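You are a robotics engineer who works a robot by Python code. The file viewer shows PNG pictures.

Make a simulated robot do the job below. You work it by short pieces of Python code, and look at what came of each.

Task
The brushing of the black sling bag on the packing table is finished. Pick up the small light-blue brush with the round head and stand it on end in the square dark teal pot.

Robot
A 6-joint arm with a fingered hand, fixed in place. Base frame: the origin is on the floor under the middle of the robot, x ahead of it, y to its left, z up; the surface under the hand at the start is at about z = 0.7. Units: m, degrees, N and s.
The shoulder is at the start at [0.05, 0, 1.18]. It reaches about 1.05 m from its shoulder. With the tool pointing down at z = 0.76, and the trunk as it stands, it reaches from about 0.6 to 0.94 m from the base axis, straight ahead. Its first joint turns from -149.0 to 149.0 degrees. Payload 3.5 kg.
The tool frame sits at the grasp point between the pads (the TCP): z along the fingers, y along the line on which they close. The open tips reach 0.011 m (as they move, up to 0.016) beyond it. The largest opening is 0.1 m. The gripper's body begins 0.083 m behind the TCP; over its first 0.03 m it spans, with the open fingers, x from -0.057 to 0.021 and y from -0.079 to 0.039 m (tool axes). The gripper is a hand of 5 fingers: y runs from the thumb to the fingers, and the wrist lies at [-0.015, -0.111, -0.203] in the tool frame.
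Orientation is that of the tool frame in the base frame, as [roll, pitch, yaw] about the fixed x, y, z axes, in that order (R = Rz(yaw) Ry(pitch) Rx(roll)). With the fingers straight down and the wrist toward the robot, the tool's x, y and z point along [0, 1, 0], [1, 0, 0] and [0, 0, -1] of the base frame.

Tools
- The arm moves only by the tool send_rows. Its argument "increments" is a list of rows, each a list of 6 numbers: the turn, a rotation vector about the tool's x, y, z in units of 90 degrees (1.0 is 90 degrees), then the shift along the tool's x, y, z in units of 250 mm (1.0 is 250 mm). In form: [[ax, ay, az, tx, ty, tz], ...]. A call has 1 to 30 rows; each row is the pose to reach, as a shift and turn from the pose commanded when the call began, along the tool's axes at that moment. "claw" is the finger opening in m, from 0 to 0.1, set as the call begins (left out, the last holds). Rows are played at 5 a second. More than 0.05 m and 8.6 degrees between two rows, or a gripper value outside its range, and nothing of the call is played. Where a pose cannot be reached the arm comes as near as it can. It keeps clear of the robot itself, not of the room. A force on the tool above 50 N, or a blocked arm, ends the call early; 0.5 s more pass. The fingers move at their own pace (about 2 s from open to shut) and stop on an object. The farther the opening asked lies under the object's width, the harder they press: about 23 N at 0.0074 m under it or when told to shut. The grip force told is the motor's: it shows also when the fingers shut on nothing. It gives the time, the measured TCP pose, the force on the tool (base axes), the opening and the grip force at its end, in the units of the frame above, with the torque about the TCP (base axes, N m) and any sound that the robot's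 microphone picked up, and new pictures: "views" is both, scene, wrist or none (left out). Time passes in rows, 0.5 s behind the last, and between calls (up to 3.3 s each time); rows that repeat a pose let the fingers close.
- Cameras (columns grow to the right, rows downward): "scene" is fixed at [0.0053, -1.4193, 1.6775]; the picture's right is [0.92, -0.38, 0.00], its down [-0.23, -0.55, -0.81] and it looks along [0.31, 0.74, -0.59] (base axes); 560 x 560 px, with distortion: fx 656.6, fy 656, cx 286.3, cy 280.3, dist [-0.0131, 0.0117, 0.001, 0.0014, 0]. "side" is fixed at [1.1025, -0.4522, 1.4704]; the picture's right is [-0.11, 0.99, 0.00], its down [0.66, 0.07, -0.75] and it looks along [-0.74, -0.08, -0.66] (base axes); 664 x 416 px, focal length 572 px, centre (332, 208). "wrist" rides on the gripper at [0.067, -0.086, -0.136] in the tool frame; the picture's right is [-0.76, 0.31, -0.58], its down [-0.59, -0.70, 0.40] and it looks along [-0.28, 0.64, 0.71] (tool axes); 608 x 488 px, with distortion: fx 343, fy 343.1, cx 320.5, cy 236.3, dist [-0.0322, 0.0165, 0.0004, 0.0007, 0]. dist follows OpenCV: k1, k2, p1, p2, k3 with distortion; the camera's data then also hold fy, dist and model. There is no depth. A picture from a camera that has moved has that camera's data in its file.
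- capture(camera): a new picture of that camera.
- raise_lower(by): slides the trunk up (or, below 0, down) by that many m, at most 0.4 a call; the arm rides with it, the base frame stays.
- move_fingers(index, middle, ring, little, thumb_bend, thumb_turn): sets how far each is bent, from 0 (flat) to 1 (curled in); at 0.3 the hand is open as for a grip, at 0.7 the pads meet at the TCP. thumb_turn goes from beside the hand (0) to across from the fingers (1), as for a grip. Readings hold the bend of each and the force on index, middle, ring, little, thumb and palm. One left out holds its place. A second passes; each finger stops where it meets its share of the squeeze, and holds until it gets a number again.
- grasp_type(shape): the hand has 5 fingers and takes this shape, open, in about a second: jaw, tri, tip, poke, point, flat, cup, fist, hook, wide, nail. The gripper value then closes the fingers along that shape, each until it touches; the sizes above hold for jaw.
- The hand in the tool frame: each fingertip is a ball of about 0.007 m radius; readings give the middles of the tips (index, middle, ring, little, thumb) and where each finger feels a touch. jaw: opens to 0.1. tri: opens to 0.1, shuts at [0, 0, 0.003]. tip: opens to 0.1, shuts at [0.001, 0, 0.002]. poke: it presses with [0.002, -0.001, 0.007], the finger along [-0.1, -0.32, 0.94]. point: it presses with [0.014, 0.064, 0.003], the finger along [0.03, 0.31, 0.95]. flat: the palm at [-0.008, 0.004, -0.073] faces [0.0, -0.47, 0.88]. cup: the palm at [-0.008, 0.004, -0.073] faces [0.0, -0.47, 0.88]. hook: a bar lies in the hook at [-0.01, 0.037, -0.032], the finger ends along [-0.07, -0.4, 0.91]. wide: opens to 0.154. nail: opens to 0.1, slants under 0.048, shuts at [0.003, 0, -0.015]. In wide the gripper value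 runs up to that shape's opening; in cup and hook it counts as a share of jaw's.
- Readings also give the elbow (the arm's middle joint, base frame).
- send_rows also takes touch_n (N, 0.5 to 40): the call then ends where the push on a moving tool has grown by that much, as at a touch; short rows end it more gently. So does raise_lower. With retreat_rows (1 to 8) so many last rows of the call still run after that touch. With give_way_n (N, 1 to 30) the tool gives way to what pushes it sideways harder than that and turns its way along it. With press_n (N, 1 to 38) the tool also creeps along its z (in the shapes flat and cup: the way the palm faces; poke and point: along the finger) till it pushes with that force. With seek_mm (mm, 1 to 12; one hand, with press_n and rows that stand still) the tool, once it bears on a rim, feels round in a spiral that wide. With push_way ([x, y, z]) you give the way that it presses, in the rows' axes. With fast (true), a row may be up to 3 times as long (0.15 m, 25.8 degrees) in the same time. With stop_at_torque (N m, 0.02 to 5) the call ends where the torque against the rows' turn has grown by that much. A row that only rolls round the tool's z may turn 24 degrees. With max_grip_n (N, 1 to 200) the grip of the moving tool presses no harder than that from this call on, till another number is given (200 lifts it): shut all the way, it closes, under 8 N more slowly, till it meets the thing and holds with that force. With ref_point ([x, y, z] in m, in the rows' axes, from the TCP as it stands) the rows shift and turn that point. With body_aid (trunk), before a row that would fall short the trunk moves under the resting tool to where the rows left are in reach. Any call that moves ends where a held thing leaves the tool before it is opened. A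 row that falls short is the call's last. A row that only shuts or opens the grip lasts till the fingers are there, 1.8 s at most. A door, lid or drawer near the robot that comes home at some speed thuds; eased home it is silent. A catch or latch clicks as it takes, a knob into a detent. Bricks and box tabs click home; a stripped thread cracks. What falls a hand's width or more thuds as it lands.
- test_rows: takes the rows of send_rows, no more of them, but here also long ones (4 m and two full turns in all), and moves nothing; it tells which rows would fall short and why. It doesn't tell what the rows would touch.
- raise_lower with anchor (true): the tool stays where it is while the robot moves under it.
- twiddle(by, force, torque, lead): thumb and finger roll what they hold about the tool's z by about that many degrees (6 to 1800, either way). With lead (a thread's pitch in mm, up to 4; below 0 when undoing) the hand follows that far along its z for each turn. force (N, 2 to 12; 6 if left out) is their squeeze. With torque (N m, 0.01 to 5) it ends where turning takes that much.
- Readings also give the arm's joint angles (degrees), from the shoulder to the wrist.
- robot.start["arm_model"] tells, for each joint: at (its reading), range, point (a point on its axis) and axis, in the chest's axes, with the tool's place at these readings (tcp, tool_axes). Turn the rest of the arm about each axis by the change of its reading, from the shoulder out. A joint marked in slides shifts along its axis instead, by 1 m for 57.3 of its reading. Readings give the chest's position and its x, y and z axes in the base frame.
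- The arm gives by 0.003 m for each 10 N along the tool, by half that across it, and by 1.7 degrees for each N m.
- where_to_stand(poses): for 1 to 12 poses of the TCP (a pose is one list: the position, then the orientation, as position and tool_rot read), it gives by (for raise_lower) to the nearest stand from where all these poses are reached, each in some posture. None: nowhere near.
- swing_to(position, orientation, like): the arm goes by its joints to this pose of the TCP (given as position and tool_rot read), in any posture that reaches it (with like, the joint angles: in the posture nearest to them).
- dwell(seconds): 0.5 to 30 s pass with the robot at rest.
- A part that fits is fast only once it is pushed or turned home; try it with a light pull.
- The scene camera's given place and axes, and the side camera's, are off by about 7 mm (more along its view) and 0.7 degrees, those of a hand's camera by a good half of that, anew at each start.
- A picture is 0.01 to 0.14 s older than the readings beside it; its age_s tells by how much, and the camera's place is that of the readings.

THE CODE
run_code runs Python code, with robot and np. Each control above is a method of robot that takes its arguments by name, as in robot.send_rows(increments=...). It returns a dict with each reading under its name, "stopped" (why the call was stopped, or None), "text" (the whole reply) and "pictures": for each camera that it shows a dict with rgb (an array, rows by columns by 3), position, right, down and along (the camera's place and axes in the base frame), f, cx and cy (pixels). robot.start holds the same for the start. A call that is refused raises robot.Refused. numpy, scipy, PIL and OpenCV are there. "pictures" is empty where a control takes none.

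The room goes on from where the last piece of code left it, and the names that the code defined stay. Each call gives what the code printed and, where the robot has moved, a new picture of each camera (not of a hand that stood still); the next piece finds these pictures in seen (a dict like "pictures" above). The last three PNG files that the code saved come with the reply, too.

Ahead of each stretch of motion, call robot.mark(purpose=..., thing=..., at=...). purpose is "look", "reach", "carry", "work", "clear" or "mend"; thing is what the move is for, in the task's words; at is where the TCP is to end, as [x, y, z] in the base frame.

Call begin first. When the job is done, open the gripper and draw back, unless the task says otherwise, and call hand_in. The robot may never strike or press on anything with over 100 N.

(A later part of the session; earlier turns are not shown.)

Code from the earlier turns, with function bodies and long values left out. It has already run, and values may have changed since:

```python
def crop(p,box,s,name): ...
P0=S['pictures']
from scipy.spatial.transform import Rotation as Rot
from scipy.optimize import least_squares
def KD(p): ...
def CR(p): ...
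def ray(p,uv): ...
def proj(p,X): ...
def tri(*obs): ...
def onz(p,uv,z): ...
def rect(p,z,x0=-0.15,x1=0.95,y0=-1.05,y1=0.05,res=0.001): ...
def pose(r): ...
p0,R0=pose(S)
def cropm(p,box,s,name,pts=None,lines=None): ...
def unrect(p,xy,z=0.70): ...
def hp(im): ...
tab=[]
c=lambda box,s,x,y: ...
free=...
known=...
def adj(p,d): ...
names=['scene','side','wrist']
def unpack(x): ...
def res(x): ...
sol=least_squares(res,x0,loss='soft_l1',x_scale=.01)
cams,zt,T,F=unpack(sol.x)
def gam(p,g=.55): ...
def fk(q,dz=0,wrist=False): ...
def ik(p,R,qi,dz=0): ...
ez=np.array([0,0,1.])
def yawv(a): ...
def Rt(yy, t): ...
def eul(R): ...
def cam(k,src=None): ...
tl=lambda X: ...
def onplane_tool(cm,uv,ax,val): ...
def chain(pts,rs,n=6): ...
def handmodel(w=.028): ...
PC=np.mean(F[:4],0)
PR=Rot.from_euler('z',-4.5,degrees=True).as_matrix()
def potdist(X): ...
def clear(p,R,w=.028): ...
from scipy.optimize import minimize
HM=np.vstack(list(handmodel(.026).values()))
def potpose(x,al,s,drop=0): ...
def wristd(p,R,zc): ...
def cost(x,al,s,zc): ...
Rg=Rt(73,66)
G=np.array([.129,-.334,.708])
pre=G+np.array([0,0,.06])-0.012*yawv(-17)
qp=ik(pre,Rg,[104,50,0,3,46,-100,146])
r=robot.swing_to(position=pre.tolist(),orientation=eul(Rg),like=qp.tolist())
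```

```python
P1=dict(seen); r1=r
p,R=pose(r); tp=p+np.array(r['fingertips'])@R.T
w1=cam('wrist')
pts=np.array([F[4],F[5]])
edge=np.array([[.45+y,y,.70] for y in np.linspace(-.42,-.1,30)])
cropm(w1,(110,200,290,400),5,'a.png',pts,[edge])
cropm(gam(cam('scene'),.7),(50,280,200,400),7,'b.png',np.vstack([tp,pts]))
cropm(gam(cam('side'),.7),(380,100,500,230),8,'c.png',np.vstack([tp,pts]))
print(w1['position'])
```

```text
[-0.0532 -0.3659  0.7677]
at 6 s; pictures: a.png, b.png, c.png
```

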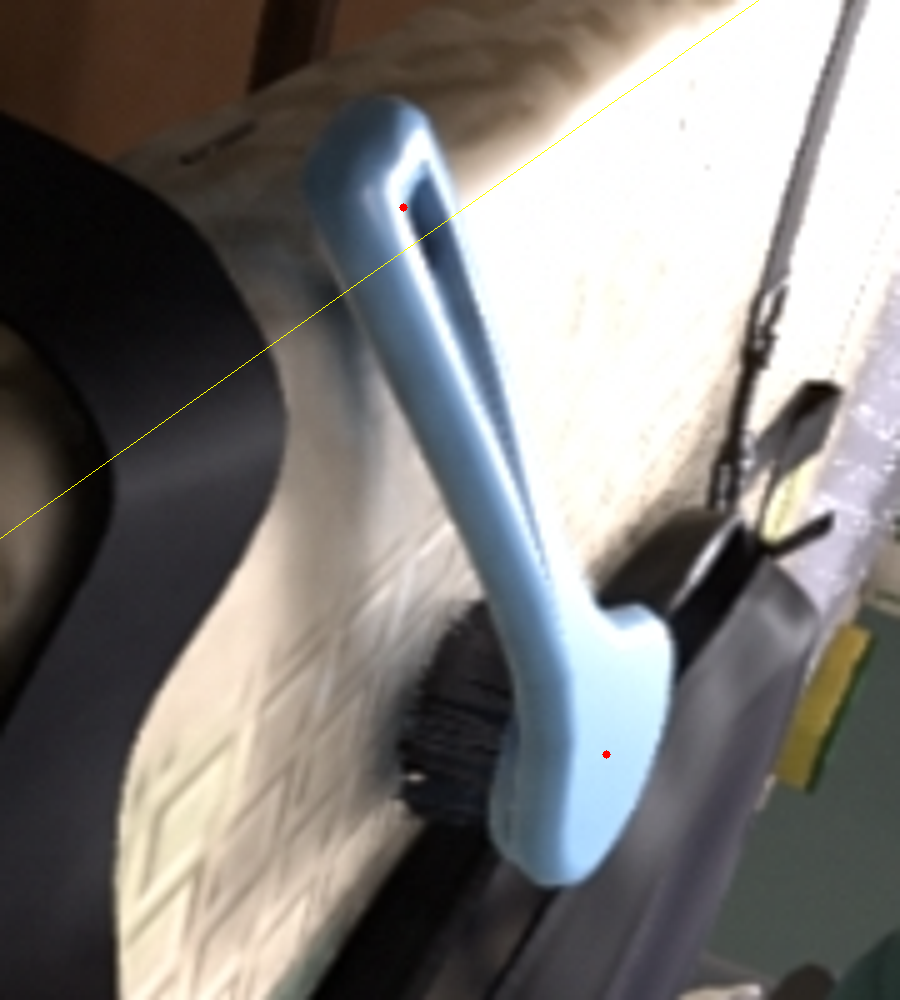

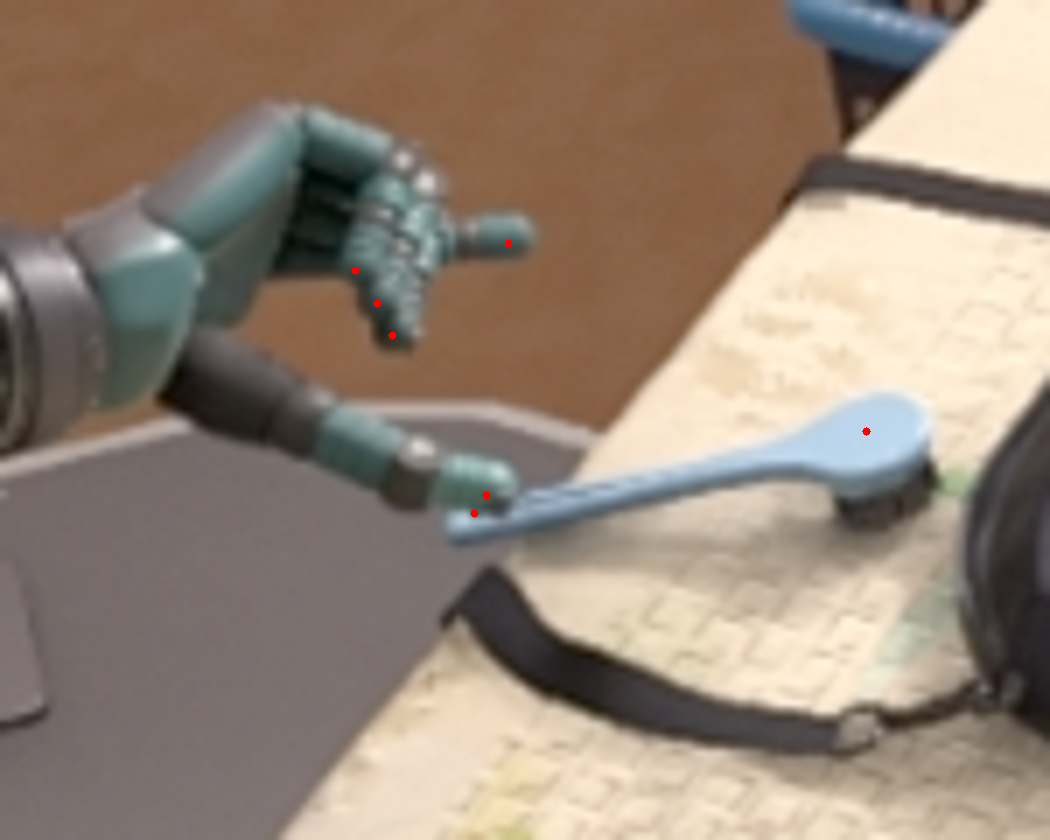

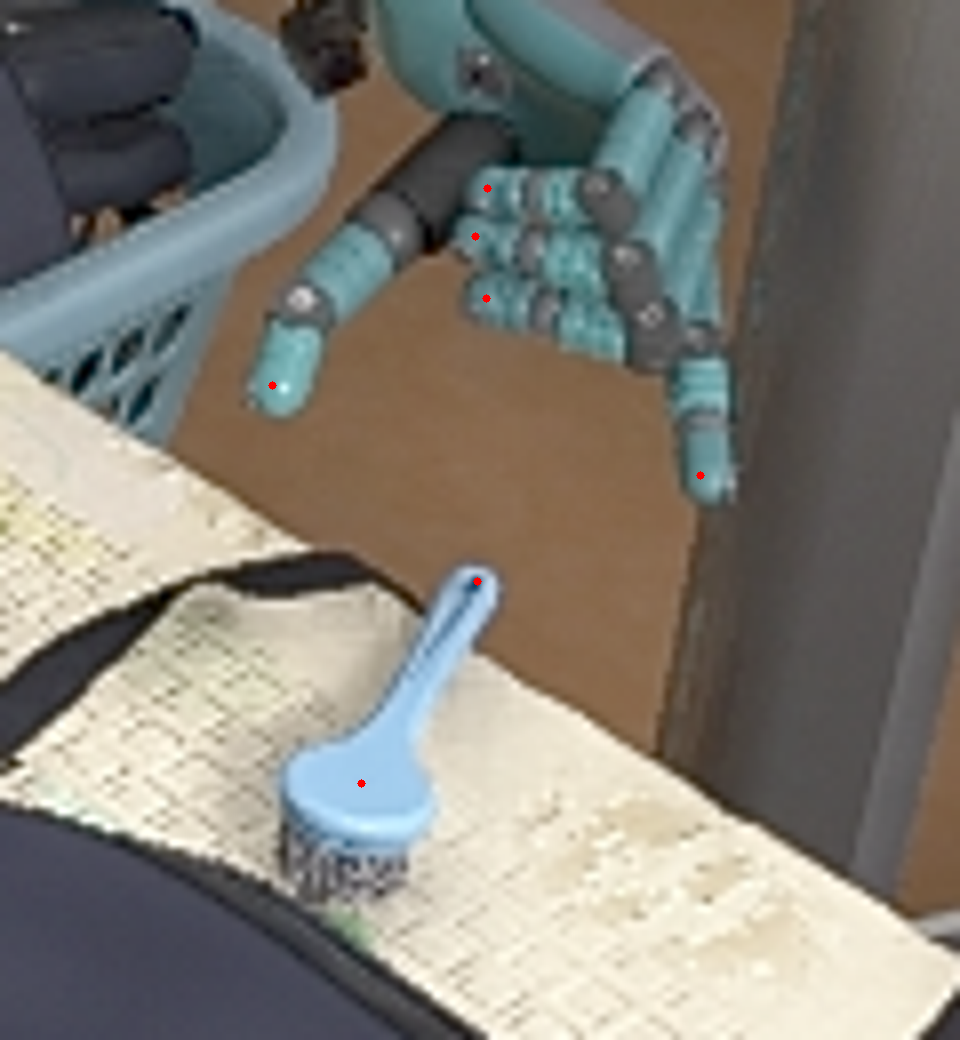

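```python
PP=dict(P0); PP['wrist1']=P1['wrist']
free2={k:dict(v) for k,v in free.items()}
free2['head']['wrist1']=c((110,200),5,612,750)
free2['hole']=dict(scene=c((100,290),8,135,508),side=c((380,150),9,537,199),wrist1=c((110,200),5,422,176))
free2['ring']=dict(scene=c((100,290),8,855,172),wrist=np.array([65.5,151]),wrist1=c((110,200),5,768,308))
known2=known+[('scene',tp[4],c((50,280),7,492,480),.8),('scene',tp[0],c((50,280),7,512,236),.8),('side',tp[4],c((380,100),8,279,388),.8),('side',tp[0],c((380,100),8,706,480),.8)]
def unpack2(x):
    cm={k:adj(PP[k],x[6*i:6*i+6]) for i,k in enumerate(names)}; cm['wrist1']=adj(PP['wrist1'],x[12:18])
    return cm,x[18],x[19:19+2*len(tab)].reshape(-1,2),x[19+2*len(tab):].reshape(-1,3)
def res2(x):
    cm,z,T,F=unpack2(x); r=[]
    for i,k in enumerate(names):
        f=.6 if k=='wrist' else 1
        r+=list(x[6*i:6*i+3]/(np.array([.007,.007,.012])*f))+list(x[6*i+3:6*i+6]/np.radians(.7*f))
    for o,t in zip(tab,T):
        for k,u in o.items(): r+=list((proj(cm[k],[t[0],t[1],z])[0]-u)/.5)
    for o,X in zip(free2.values(),F):
        for k,u in o.items(): r+=list((proj(cm[k],X)[0]-u)/(1.5 if k=='wrist1' else .8))
    for k,X,u,s in known2: r+=list((proj(cm[k],X)[0]-u)/s)
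    return np.array(r)
sol2=least_squares(res2,np.r_[sol.x,.32,-.265,.703],loss='soft_l1',x_scale=.01)
cams,zt,T,F=unpack2(sol2.x); D={k:sol2.x[6*i:6*i+6] for i,k in enumerate(names)}
for k in names: print(k,D[k][:3]*1000,np.degrees(D[k][3:]))
sg=np.sqrt(np.diag(np.linalg.inv(sol2.jac.T@sol2.jac))); print('table',zt,sg[18])
for k,X,s in zip(free2,F,sg[19+2*len(tab):].reshape(-1,3)): print(k,X,s)
print(np.round(res2(sol2.x)[-50:],1))
PC=np.mean(F[:4],0)
hb=F[4]-F[5]; print(np.linalg.norm(hb)); hb/=np.linalg.norm(hb); print(hb,np.degrees(np.arcsin(hb[2])),np.degrees(np.arctan2(hb[1],hb[0])))
wb=np.cross(ez,hb); wb/=np.linalg.norm(wb); nb=np.cross(hb,wb)
tipb=F[5]-hb*.006
def sect(s,w,t): 
    o=tipb+hb*s; return np.array([o+wb*w/2,o-wb*w/2,o-wb*w/2-nb*t,o+wb*w/2-nb*t,o+wb*w/2])
L=[sect(s,.012,.008) for s in (.005,.035,.065)]+[np.array([F[4]+.0185*(np.cos(a)*hb+np.sin(a)*wb) for a in np.linspace(0,6.29,30)])]
cropm(cams['wrist1'],(150,210,260,390),6,'a.png',[tipb],L)
cropm(cams['scene'],(105,325,195,370),11,'b.png',[tipb],L)
cropm(cams['side'],(405,160,455,220),16,'c.png',[tipb],L)
```

```text
scene [ 2.6001 -1.3486  7.5337] [-0.321   1.308  -0.0869]
side [ 1.2207 -3.5176  0.5347] [-0.0902  0.1009  0.3757]
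wrist [ 6.1204  1.2009 -1.1962] [ 0.2429 -0.1747 -0.4116]
table 0.6995923442301613 0.0011151356593737973
potNW [ 0.6589 -0.6165  0.8243] [0.0027 0.0021 0.0015]
potNE [ 0.7584 -0.6239  0.8228] [0.003  0.0024 0.0016]
potSE [ 0.7508 -0.7235  0.8235] [0.0032 0.0026 0.0018]
potSW [ 0.6512 -0.7161  0.824 ] [0.0029 0.0023 0.0017]
head [ 0.2177 -0.3622  0.7295] [0.0012 0.0009 0.0011]
hole [ 0.1004 -0.3253  0.7064] [0.0015 0.0012 0.0011]
ring [ 0.3219 -0.2635  0.7039] [0.0018 0.0017 0.002 ]
[-0.1  0.  -0.8 -0.7  0.6  0.1  0.6  0.3 -0.1 -0.3 -0.1 -1.   1.  -0.2 -0.5  0.3 -0.   0.2 -0.3 -0.3 -0.5  0.8  0.2 -0.3  0.3  0.1 -0.5 -0.  -0.1 -0.5 -0.1
 -0.2  1.   0.7  0.8 -0.3  0.3 -0.6  0.1  0.2  0.5 -1.1 -0.2  2.1  0.4  0.8 -0.8 -0.  -0.6 -0.1]
0.12509511669931322
[ 0.9375 -0.2949  0.1845] 10.632536272613217 -17.45988189831487
at 6 s; pictures: a.png, b.png, c.png
```

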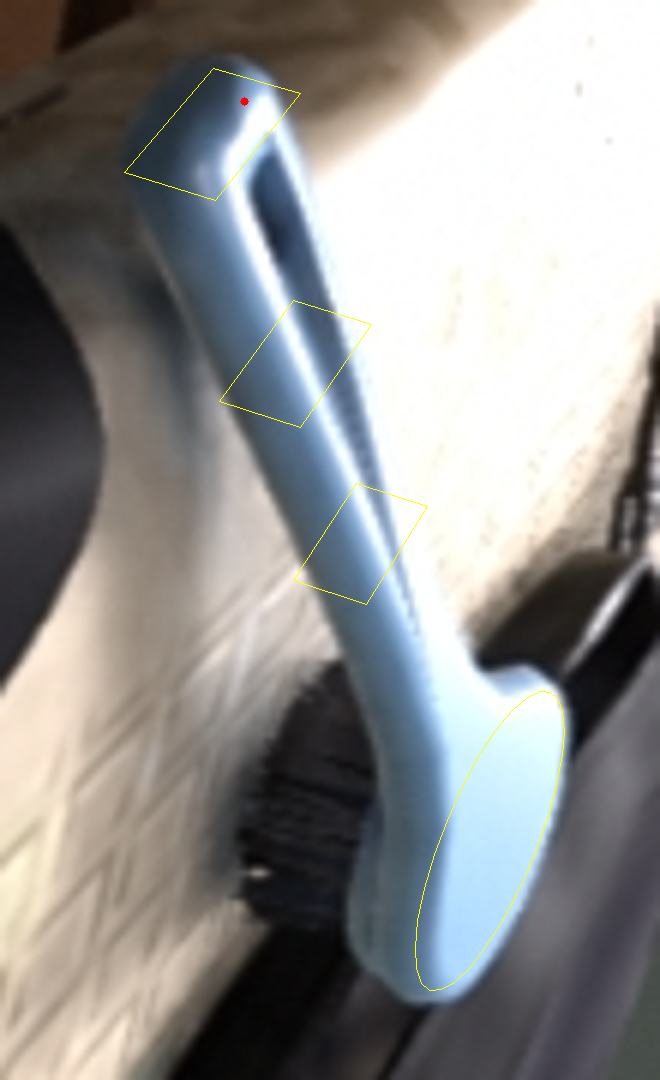

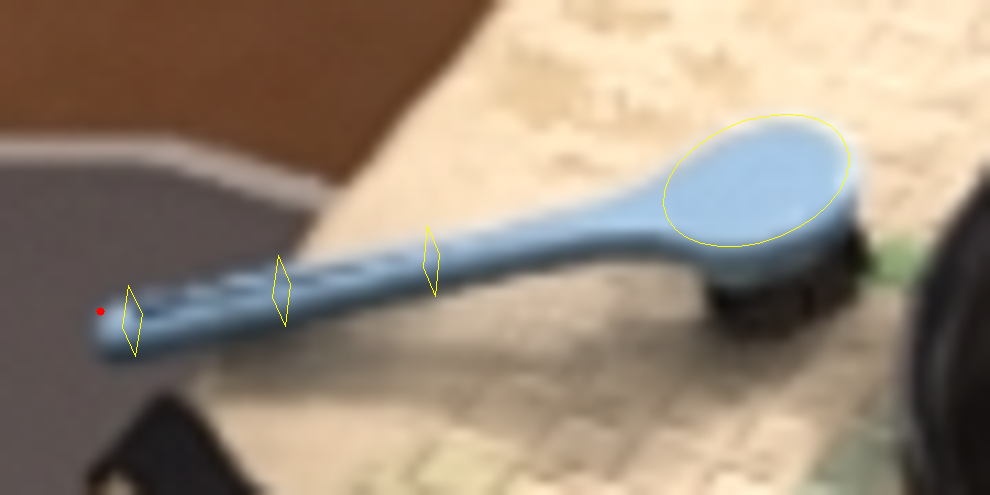

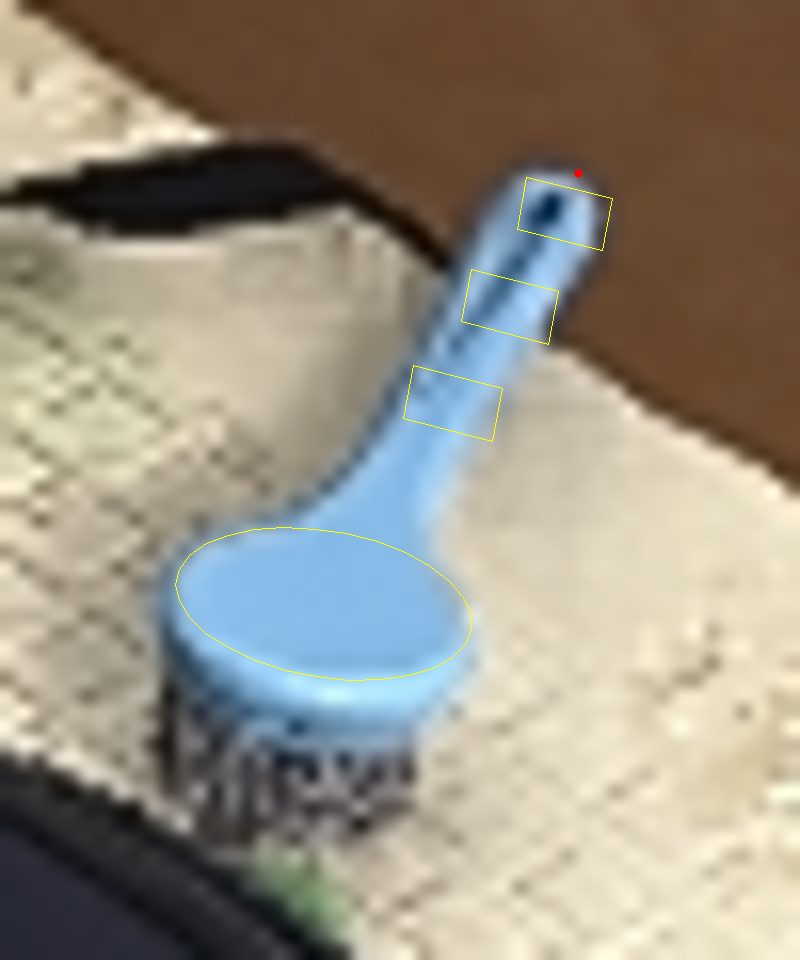

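```python
def rows_to(p,R,poses):
    return [list(Rot.from_matrix(R.T@Q).as_rotvec()/(np.pi/2))+list(R.T@(x-p)/.25) for x,Q in poses]
def sm(s): return s*s*(3-2*s)
gp=tipb+hb*.039-nb*.0045-wb*.001; gp[2]=.7082
Rg=Rt(72.6,66); G=gp-Rg@np.array([.0005,0,.003]); print(gp,G)
p,R=pose(r)
dv=Rot.from_matrix(R.T@Rg).as_rotvec()
ps=[]
for s in np.linspace(0,1,13)[1:]:
    x=p+(G-p)*np.array([sm(min(1,s/.7))]*2+[s]); ps.append((x,R@Rot.from_rotvec(dv*s).as_matrix()))
rows=rows_to(p,R,ps)
print(robot.test_rows(increments=rows)['text'])
robot.mark(purpose="reach",thing="small light-blue brush",at=G.tolist())
r=robot.send_rows(increments=rows,claw=0.03,touch_n=2.0); print(r['text'])
```

```text
[ 0.1318 -0.3363  0.7082] [ 0.1294 -0.3355  0.7099]
every row is in reach
fingertips at the last pose, as now bent (base frame): [[0.146, -0.283, 0.71], [0.102, -0.338, 0.732], [0.1, -0.342, 0.749], [0.095, -0.341, 0.761], [0.115, -0.391, 0.71]]
clock: 8.6
position: [0.1308, -0.3347, 0.7109]
tool_rot: [179.7, 66.0, 162.2]
force: [-0.9, -0.5, 0.5]
ft_torque: [0.01, 0.01, 0.01]
gripper_width: 0.0297
grip_force: 0.0
shape: tip
bend: [0.57, 0.91, 0.93, 0.96, 0.58, 1.0]
finger forces: [0.0, 0.1, 0.0, 0.0, 0.0, 0.0]
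fingertips: [[0.0005, 0.0222, 0.004], [-0.0083, -0.0121, -0.0321], [-0.0243, -0.0156, -0.0411], [-0.0331, -0.0155, -0.0489], [-0.0005, -0.0237, 0.0022]]
joint angles: [107.6, 47.4, 0.0, 4.1, 48.4, -102.9, 140.7]
elbow: [-0.0495, -0.3166, 0.8737]
joints allow a turn about the tool's z of: [40.0, -40.0]
trunk travel left (down, up): [-0.675, 0.035]
chest position: [-0.0022, 0.0006, 1.1779]
chest axes: [[1.0, 0.0, 0.0021], [0.0, 1.0, 0.0002], [-0.0021, -0.0002, 1.0]]
at 9 s; pictures: scene, wrist, side
```

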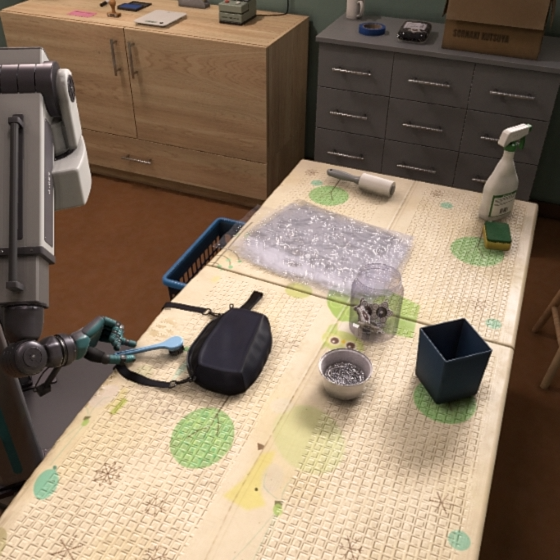

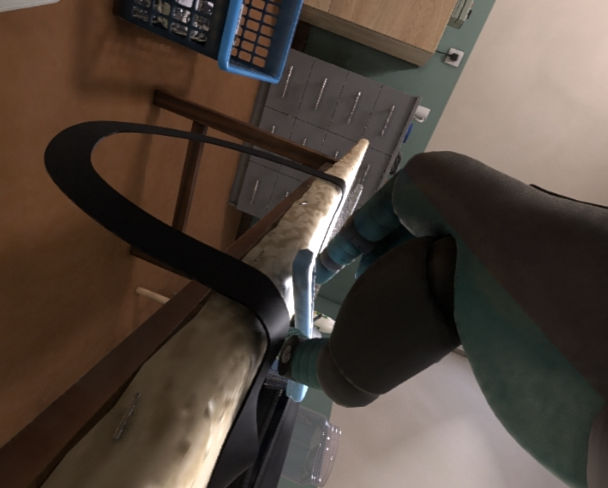

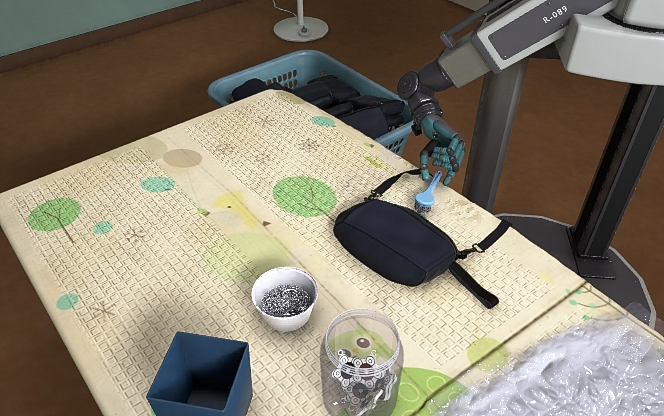

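```python
p,R=pose(r); tp=p+np.array(r['fingertips'])@R.T; print(tp, R[:,1])
L=[sect(s,.013,.008)-wb*.001-nb*.0005 for s in (.005,.04)]
cropm(gam(cam('wrist'),.6),(250,220,370,410),6,'a.png',np.vstack([tp[[0,4]],gp]),L)
cropm(gam(cam('scene'),.7),(80,310,200,400),8,'b.png',np.vstack([tp[[0,4]],gp]))
cropm(gam(cam('side'),.7),(395,135,475,220),12,'c.png',np.vstack([tp[[0,4]],gp]))
```

```text
[[ 0.1408 -0.3146  0.7089]
 [ 0.1024 -0.3385  0.7315]
 [ 0.0997 -0.3413  0.7498]
 [ 0.0963 -0.3402  0.761 ]
 [ 0.1258 -0.358   0.7104]] [0.3011 0.9536 0.0021]
at 9 s; pictures: a.png, b.png, c.png
```

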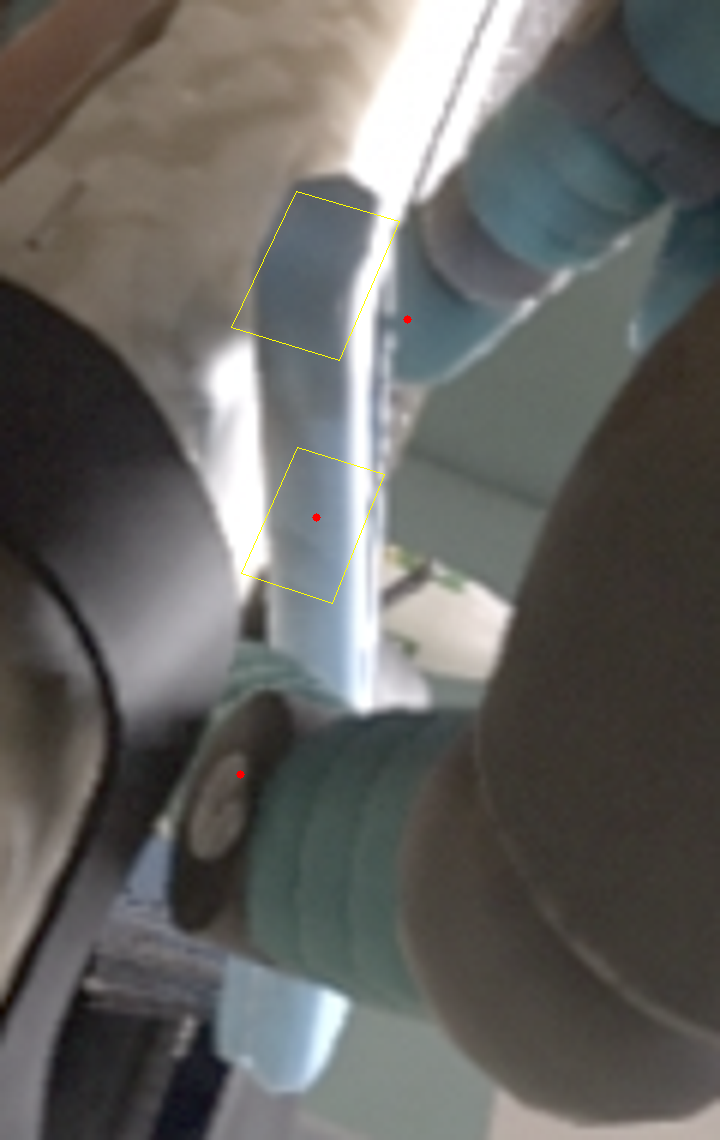

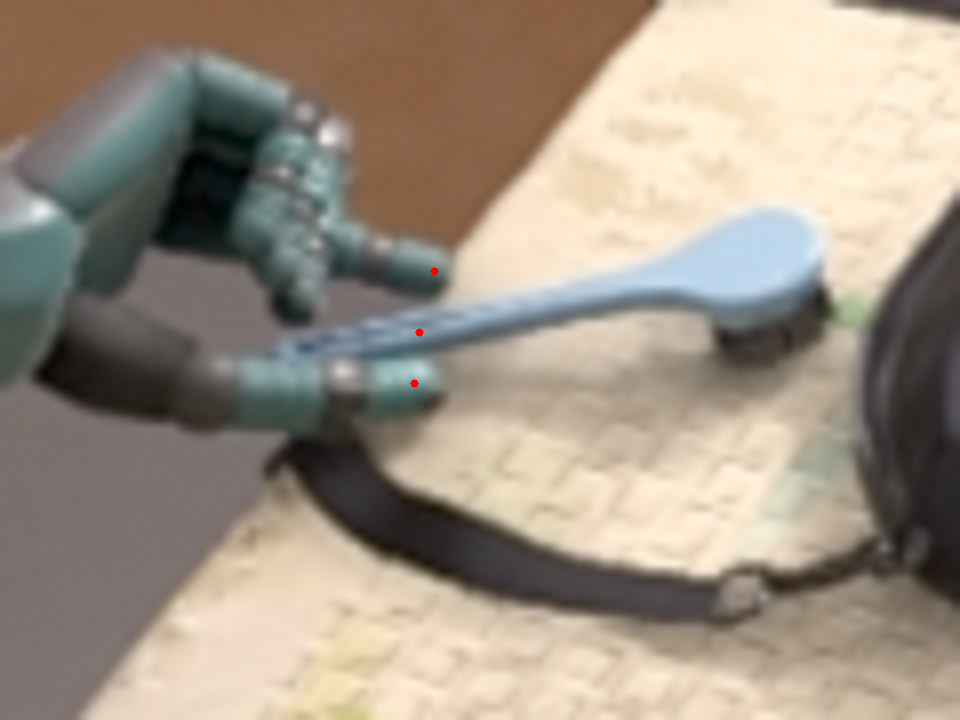

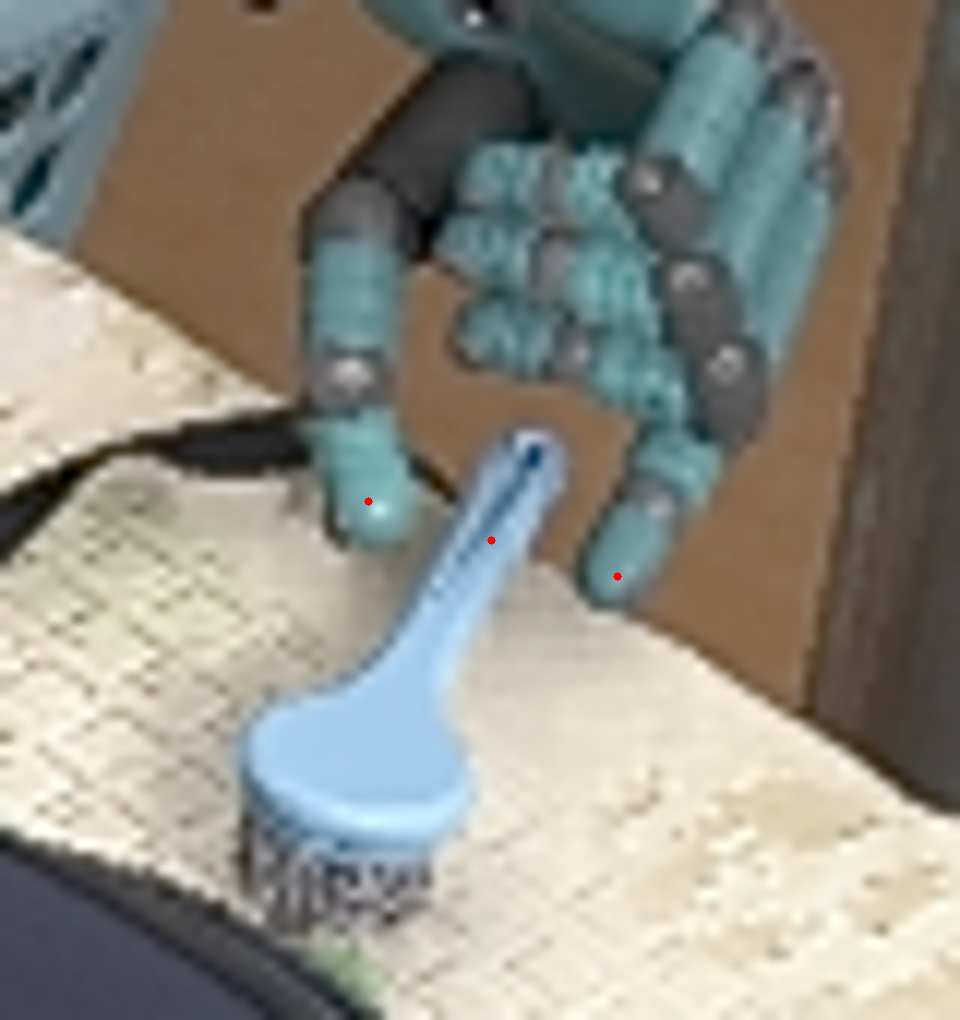

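```python
robot.mark(purpose="reach",thing="small light-blue brush",at=(p+[0,0,-.001]).tolist())
rows=rows_to(p,R,[(p+[0,0,-.001],R)]*5)
r=robot.send_rows(increments=rows,claw=0.0,max_grip_n=15,views='both'); print(r['text'])
```

```text
clock: 12.1
position: [0.1308, -0.3347, 0.7112]
tool_rot: [179.7, 65.9, 162.2]
force: [0.7, 0.3, -0.2]
mean force: [0.01, 0.05, 0.38]
ft_torque: [0.0, -0.05, -0.01]
gripper_width: 0.0106
grip_force: 14.9
shape: tip
bend: [0.62, 0.95, 1.0, 1.0, 0.71, 1.0]
finger forces: [13.5, 0.1, 0.0, 0.0, 13.5, 0.0]
fingertips: [[-0.0001, 0.0163, 0.0026], [-0.0068, -0.0136, -0.039], [-0.0231, -0.0196, -0.0543], [-0.0304, -0.0168, -0.0629], [0.0007, -0.0058, 0.003]]
touch: [[0.0003, 0.0124, 0.0029], -, -, -, [0.0015, -0.0012, 0.0029]]
joint angles: [107.5, 47.5, 0.0, 4.1, 48.4, -102.9, 140.7]
elbow: [-0.0495, -0.3153, 0.8747]
joints allow a turn about the tool's z of: [40.0, -40.0]
trunk travel left (down, up): [-0.675, 0.035]
chest position: [-0.0022, 0.0006, 1.1779]
chest axes: [[1.0, 0.0, 0.0021], [0.0, 1.0, 0.0002], [-0.0021, -0.0002, 1.0]]
at 12 s; pictures: scene, wrist, side
```

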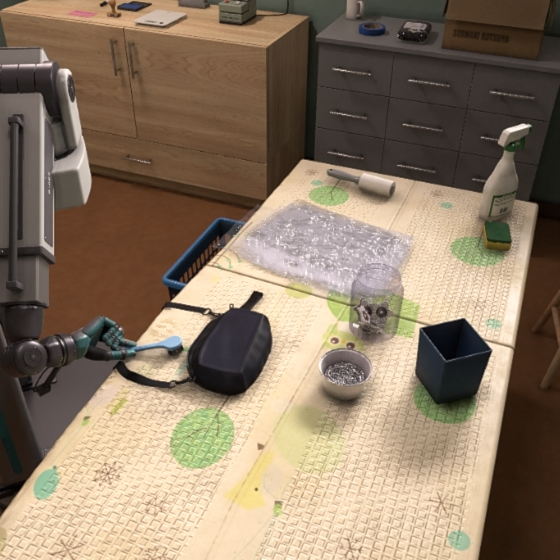

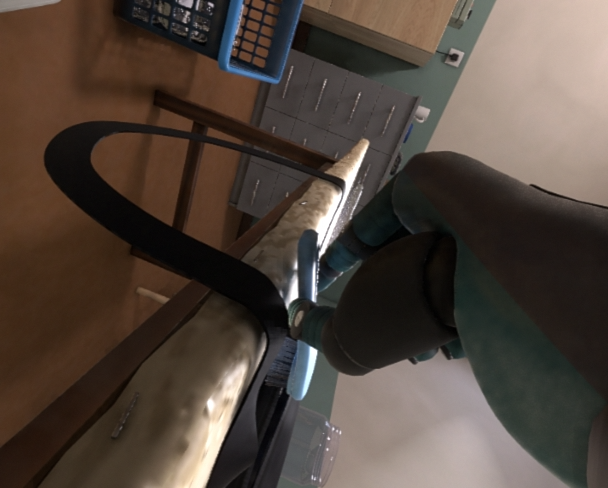

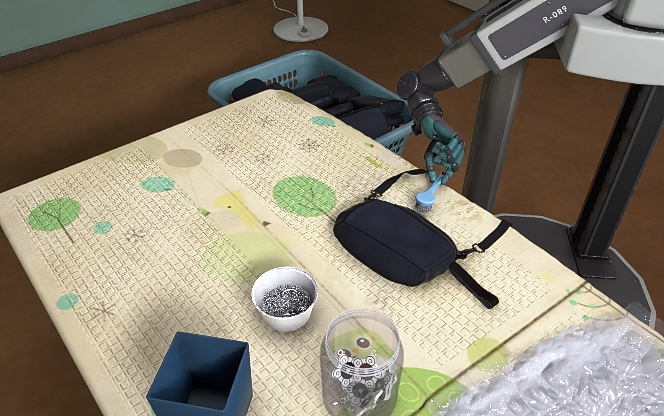

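```python
p,R=pose(r)
ps=[(p+np.array([0,0,.10])*sm(s)+np.array([0,-.012,0])*sm(s)**2,R) for s in np.linspace(0,1,9)[1:]]
rows=rows_to(p,R,ps)
print(robot.test_rows(increments=rows)['text'], ik(*ps[-1],r['joint angles'][:1]+[55,0,2,48,-107,141]))
robot.mark(purpose="carry",thing="small light-blue brush",at=ps[-1][0].tolist())
r=robot.send_rows(increments=rows); print(r['text'])
```

```text
every row is in reach
fingertips at the last pose, as now bent (base frame): [[0.137, -0.332, 0.809], [0.095, -0.35, 0.833], [0.086, -0.354, 0.853], [0.082, -0.35, 0.864], [0.13, -0.353, 0.808]] [ 107.2141   57.1026    0.        1.0599   50.7803 -109.031   148.6213]
clock: 14.2
position: [0.1289, -0.3473, 0.8092]
tool_rot: [179.8, 65.9, 162.4]
force: [-0.1, -0.9, 1.0]
ft_torque: [0.0, -0.02, -0.01]
gripper_width: 0.0107
grip_force: 14.9
shape: tip
bend: [0.62, 1.0, 1.0, 1.0, 0.71, 1.0]
finger forces: [13.8, 0.0, 0.0, 0.1, 13.5, 0.0]
fingertips: [[-0.0001, 0.0163, 0.0026], [-0.0084, -0.0152, -0.0479], [-0.0226, -0.0192, -0.0553], [-0.032, -0.0157, -0.0634], [0.0017, -0.006, 0.0022]]
touch: [[0.0005, 0.0134, 0.003], -, -, -, [0.0018, -0.0012, 0.0024]]
joint angles: [107.1, 56.7, 0.0, 1.1, 50.6, -108.7, 148.3]
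elbow: [-0.0499, -0.3158, 0.9584]
joints allow a turn about the tool's z of: [30.0, -10.0]
trunk travel left (down, up): [-0.675, 0.035]
chest position: [-0.0022, 0.0006, 1.1779]
chest axes: [[1.0, 0.0, 0.0021], [0.0, 1.0, 0.0002], [-0.0021, -0.0002, 1.0]]
at 14 s; pictures: scene, wrist, side
```

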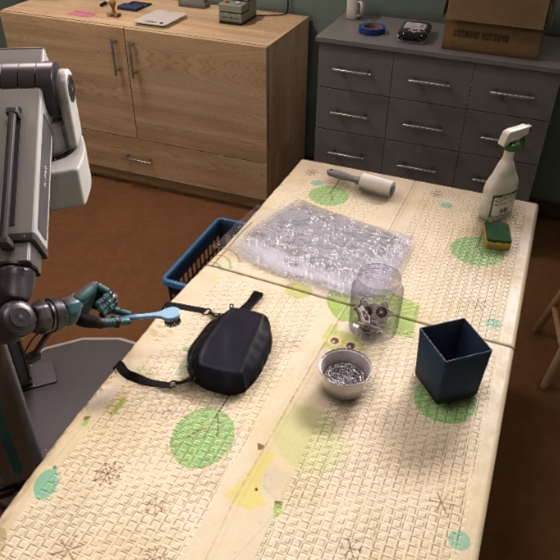

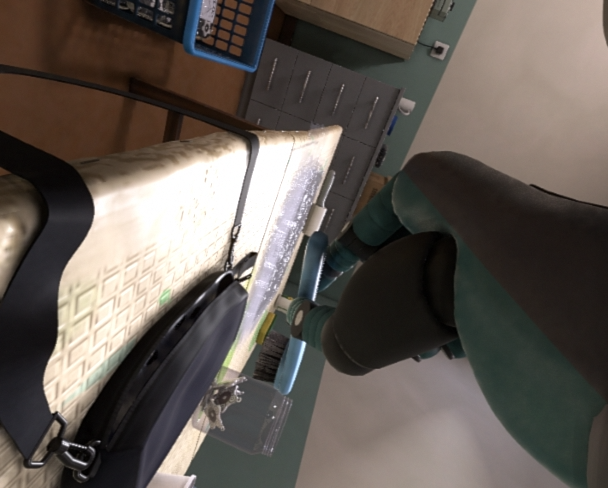

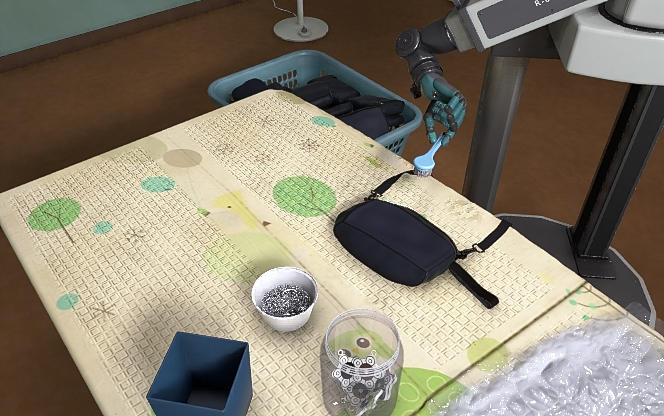

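```python
p,R=pose(r); tp=p+np.array(r['fingertips'])@R.T
cropm(gam(cam('wrist'),.7),(240,215,360,405),6,'a.png',tp[[0,4]])
cropm(gam(cam('scene'),.8),(80,275,200,345),9,'b.png',tp[[0,4]])
cropm(gam(cam('side'),.8),(400,110,470,190),12,'c.png',tp[[0,4]])
```

```text
at 14 s; pictures: a.png, b.png, c.png
```

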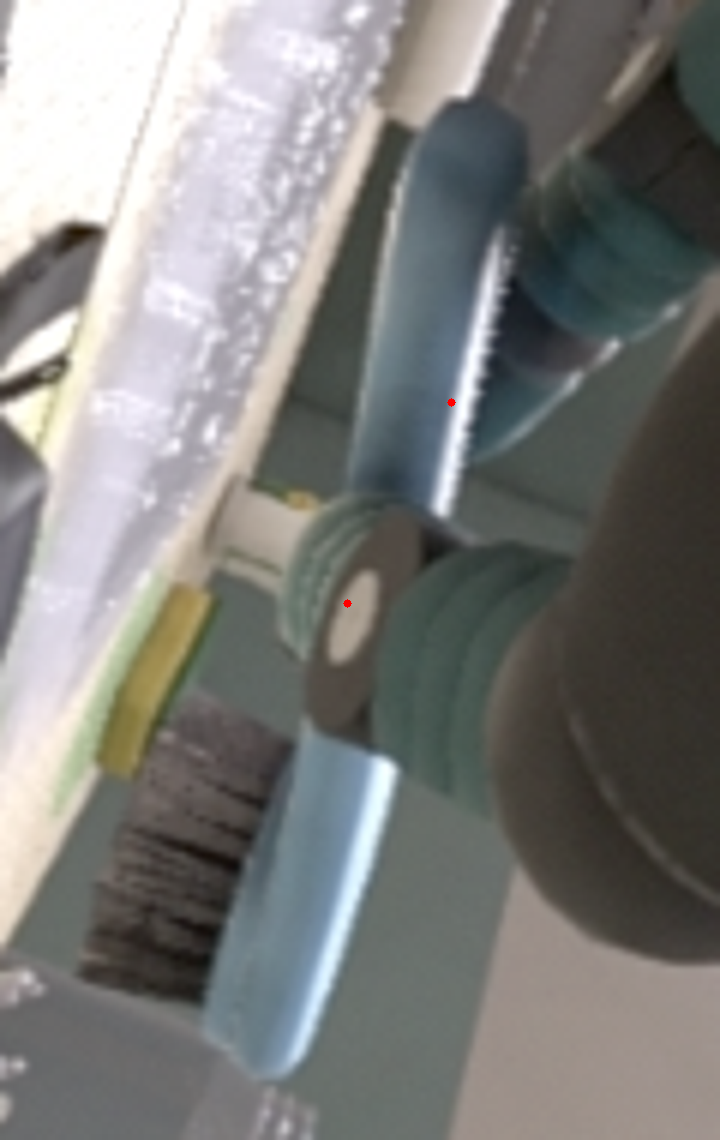

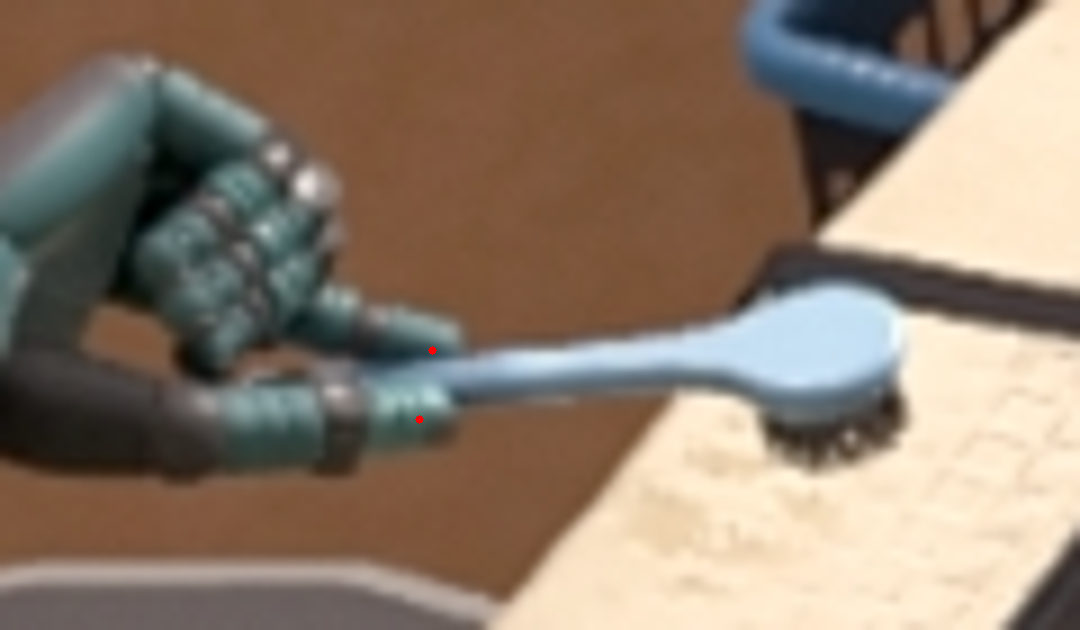

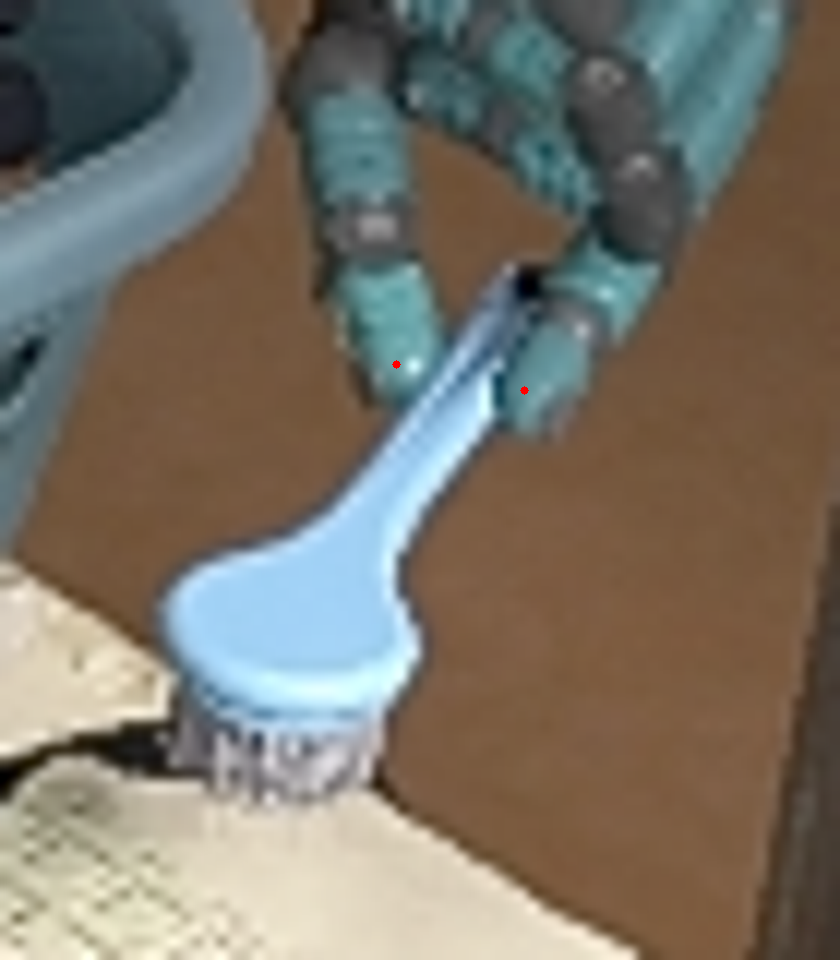

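```python
hd,e=tri((cam('scene'),c((80,275),9,818,335)),(cam('side'),c((400,110),12,290,612))); hd_t=(hd-p)@R; print(hd,e,hd_t)
pin=np.array([.0008,.0057,.0026])
def brush_in_tool(hd_t,pin):
    h=(hd_t-pin);h/=np.linalg.norm(h)
    for _ in range(3):
        n=np.cross(h,[0,1,0]);n/=np.linalg.norm(n); n*=-np.sign(n[0]) # back of the brush
        hc=hd_t-n*.0045; h=hc-pin; L=np.linalg.norm(h); h/=L
    return h,n,L
ht,nt,Lh=brush_in_tool(hd_t,pin); print(ht,nt,Lh,np.degrees(np.arctan2(-ht[0],ht[2])))
def brushpts(ht,nt,Lh):
    w=np.cross(nt,ht); hc=pin+ht*Lh
    head=np.array([hc+rr*(np.cos(a)*w+np.sin(a)*ht)-nt*b for a in np.linspace(0,2*np.pi,16,endpoint=False) for b,rr in((-.004,.0195),(.007,.0195),(.025,.018))])
    return head,np.array([pin+ht*s for s in np.linspace(Lh-.131,Lh,12)])
BH,BL=brushpts(ht,nt,Lh)
def handmodel(w=.028):
    a=w/2+.007
    return dict(little=chain([(-.049,.019,-.081),(-.048,.017,-.044),(-.034,-.013,-.041)],[.008,.008,.007]),
    ring=chain([(-.031,.022,-.078),(-.031,.019,-.034),(-.0235,-.015,-.035)],[.009,.009,.007]),
    mid=chain([(-.01,.024,-.077),(-.012,.022,-.027),(-.009,-.01,-.029)],[.009,.009,.007]),
    index=chain([(.0115,.025,-.077),(.006,.032+a*.35,-.032),(0,a,.002)],[.009,.009,.007]),
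    thumb=chain([(0,-.04,-.085),(0,-.025-a*.4,-.05),(0,-.012-a*.85,-.02),(0,-a,.003)],[.02,.012,.011,.008]),
    palm=chain([(-.047,.02,-.085),(-.047,-.035,-.11),(-.03,-.1,-.16)],[.012,.014,.025]))
HM=np.vstack(list(handmodel(.028).values()))
def potpose(x,zf=.704):
    yy,lf,ls,fx,fy=x
    # frame with the brush straight down, then leaned
    y0=np.array([0,1.,0])-ht*ht[1];y0/=np.linalg.norm(y0)
    A=np.array([np.cross(y0,ht),y0,ht]).T
    R=Rot.from_rotvec(yawv(yy+90)*np.radians(ls)).as_matrix()@Rt(yy,lf)@A.T
    hc=np.array([PC[0]+fx/1000,PC[1]+fy/1000,0]); p=hc-R@(pin+ht*Lh); p[2]+=zf-(p+BH@R.T)[:,2].min()
    return p,R
def headclear(p,R): return .042-np.abs(((p+BH@R.T-PC)@PR)[:,:2]).max()
def cost(x):
    p,R=potpose(x); cl=(potdist(p+HM[:,:3]@R.T)-HM[:,3]).min()
    return -min(cl,headclear(p,R)+.002)*1000+max(0,wristd(p,R,1.04)-.805)*3000+.02*(x[1]**2+x[2]**2)
for y0 in(-110,-90,-70):
    o=minimize(cost,[y0,3,0,3,-3],method='Nelder-Mead',options=dict(initial_simplex=np.array([y0,3,0,3,-3])+np.vstack([np.zeros(5),np.eye(5)*5])))
    p_,R_=potpose(o.x); print(np.round(o.x,1),round(o.fun,1),p_,clear(p_,R_),headclear(p_,R_),ik(p_+[0,0,.14],R_,[45,75,0,18,-20,-25,80]))
# things on the way
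print('jar rim',tri((cams['scene'],(377,277)),(cams['side'],(362,334))),'bowl rim',tri((cams['scene'],(345,367)),(cams['side'],(286,293))))
print('bag top',tri((cams['scene'],(100+810/8,290+590/8)),(cams['wrist'],(176,279))))
```

```text
[ 0.2166 -0.3735  0.819 ] [array([-0. , -0.1]), array([-0.,  0.])] [-0.0463  0.0013  0.0795]
[-0.4783 -0.049   0.8768] [-0.8779  0.     -0.4789] 0.09018573398118103 28.61093399561185
[-69.1  12.8   1.2 -17.9  -9.5] -10.5 [ 0.7028 -0.6692  0.8171] {'little': 14, 'ring': 14, 'mid': 17, 'index': 15, 'thumb': 14, 'palm': 50} 0.011813410692147783 [ 47.13    87.6426   0.      18.4468  -1.9434 -46.4189  27.2966]
[-75.3  11.   -0.4 -15.9 -10.5] -10.0 [ 0.7024 -0.6703  0.8169] {'little': 12, 'ring': 12, 'mid': 17, 'index': 13, 'thumb': 12, 'palm': 49} 0.010598228454957344 [ 46.3581  87.1972   0.      17.9873  -7.6827 -44.3622  37.3119]
[-73.8   9.7  -0.3   0.1 -11.4] -11.1 [ 0.7161 -0.6716  0.8167] {'little': 13, 'ring': 13, 'mid': 16, 'index': 13, 'thumb': 13, 'palm': 46} 0.011014480258090951 [ 46.2602  87.1034   0.      18.5095  -5.0956 -43.5723  35.3213]
jar rim (array([ 0.646 , -0.4626,  0.848 ]), [array([-0.1, -0.1]), array([-0.1,  0.1])]) bowl rim (array([ 0.5085, -0.5929,  0.7513]), [array([-0.2, -0.1]), array([-0.2,  0.2])])
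bag top (array([ 0.2496, -0.4593,  0.7361]), [array([-0.2,  0.1]), array([ 0.2, -0.3])])
at 14 s; pictures: none, as the robot has not moved
```

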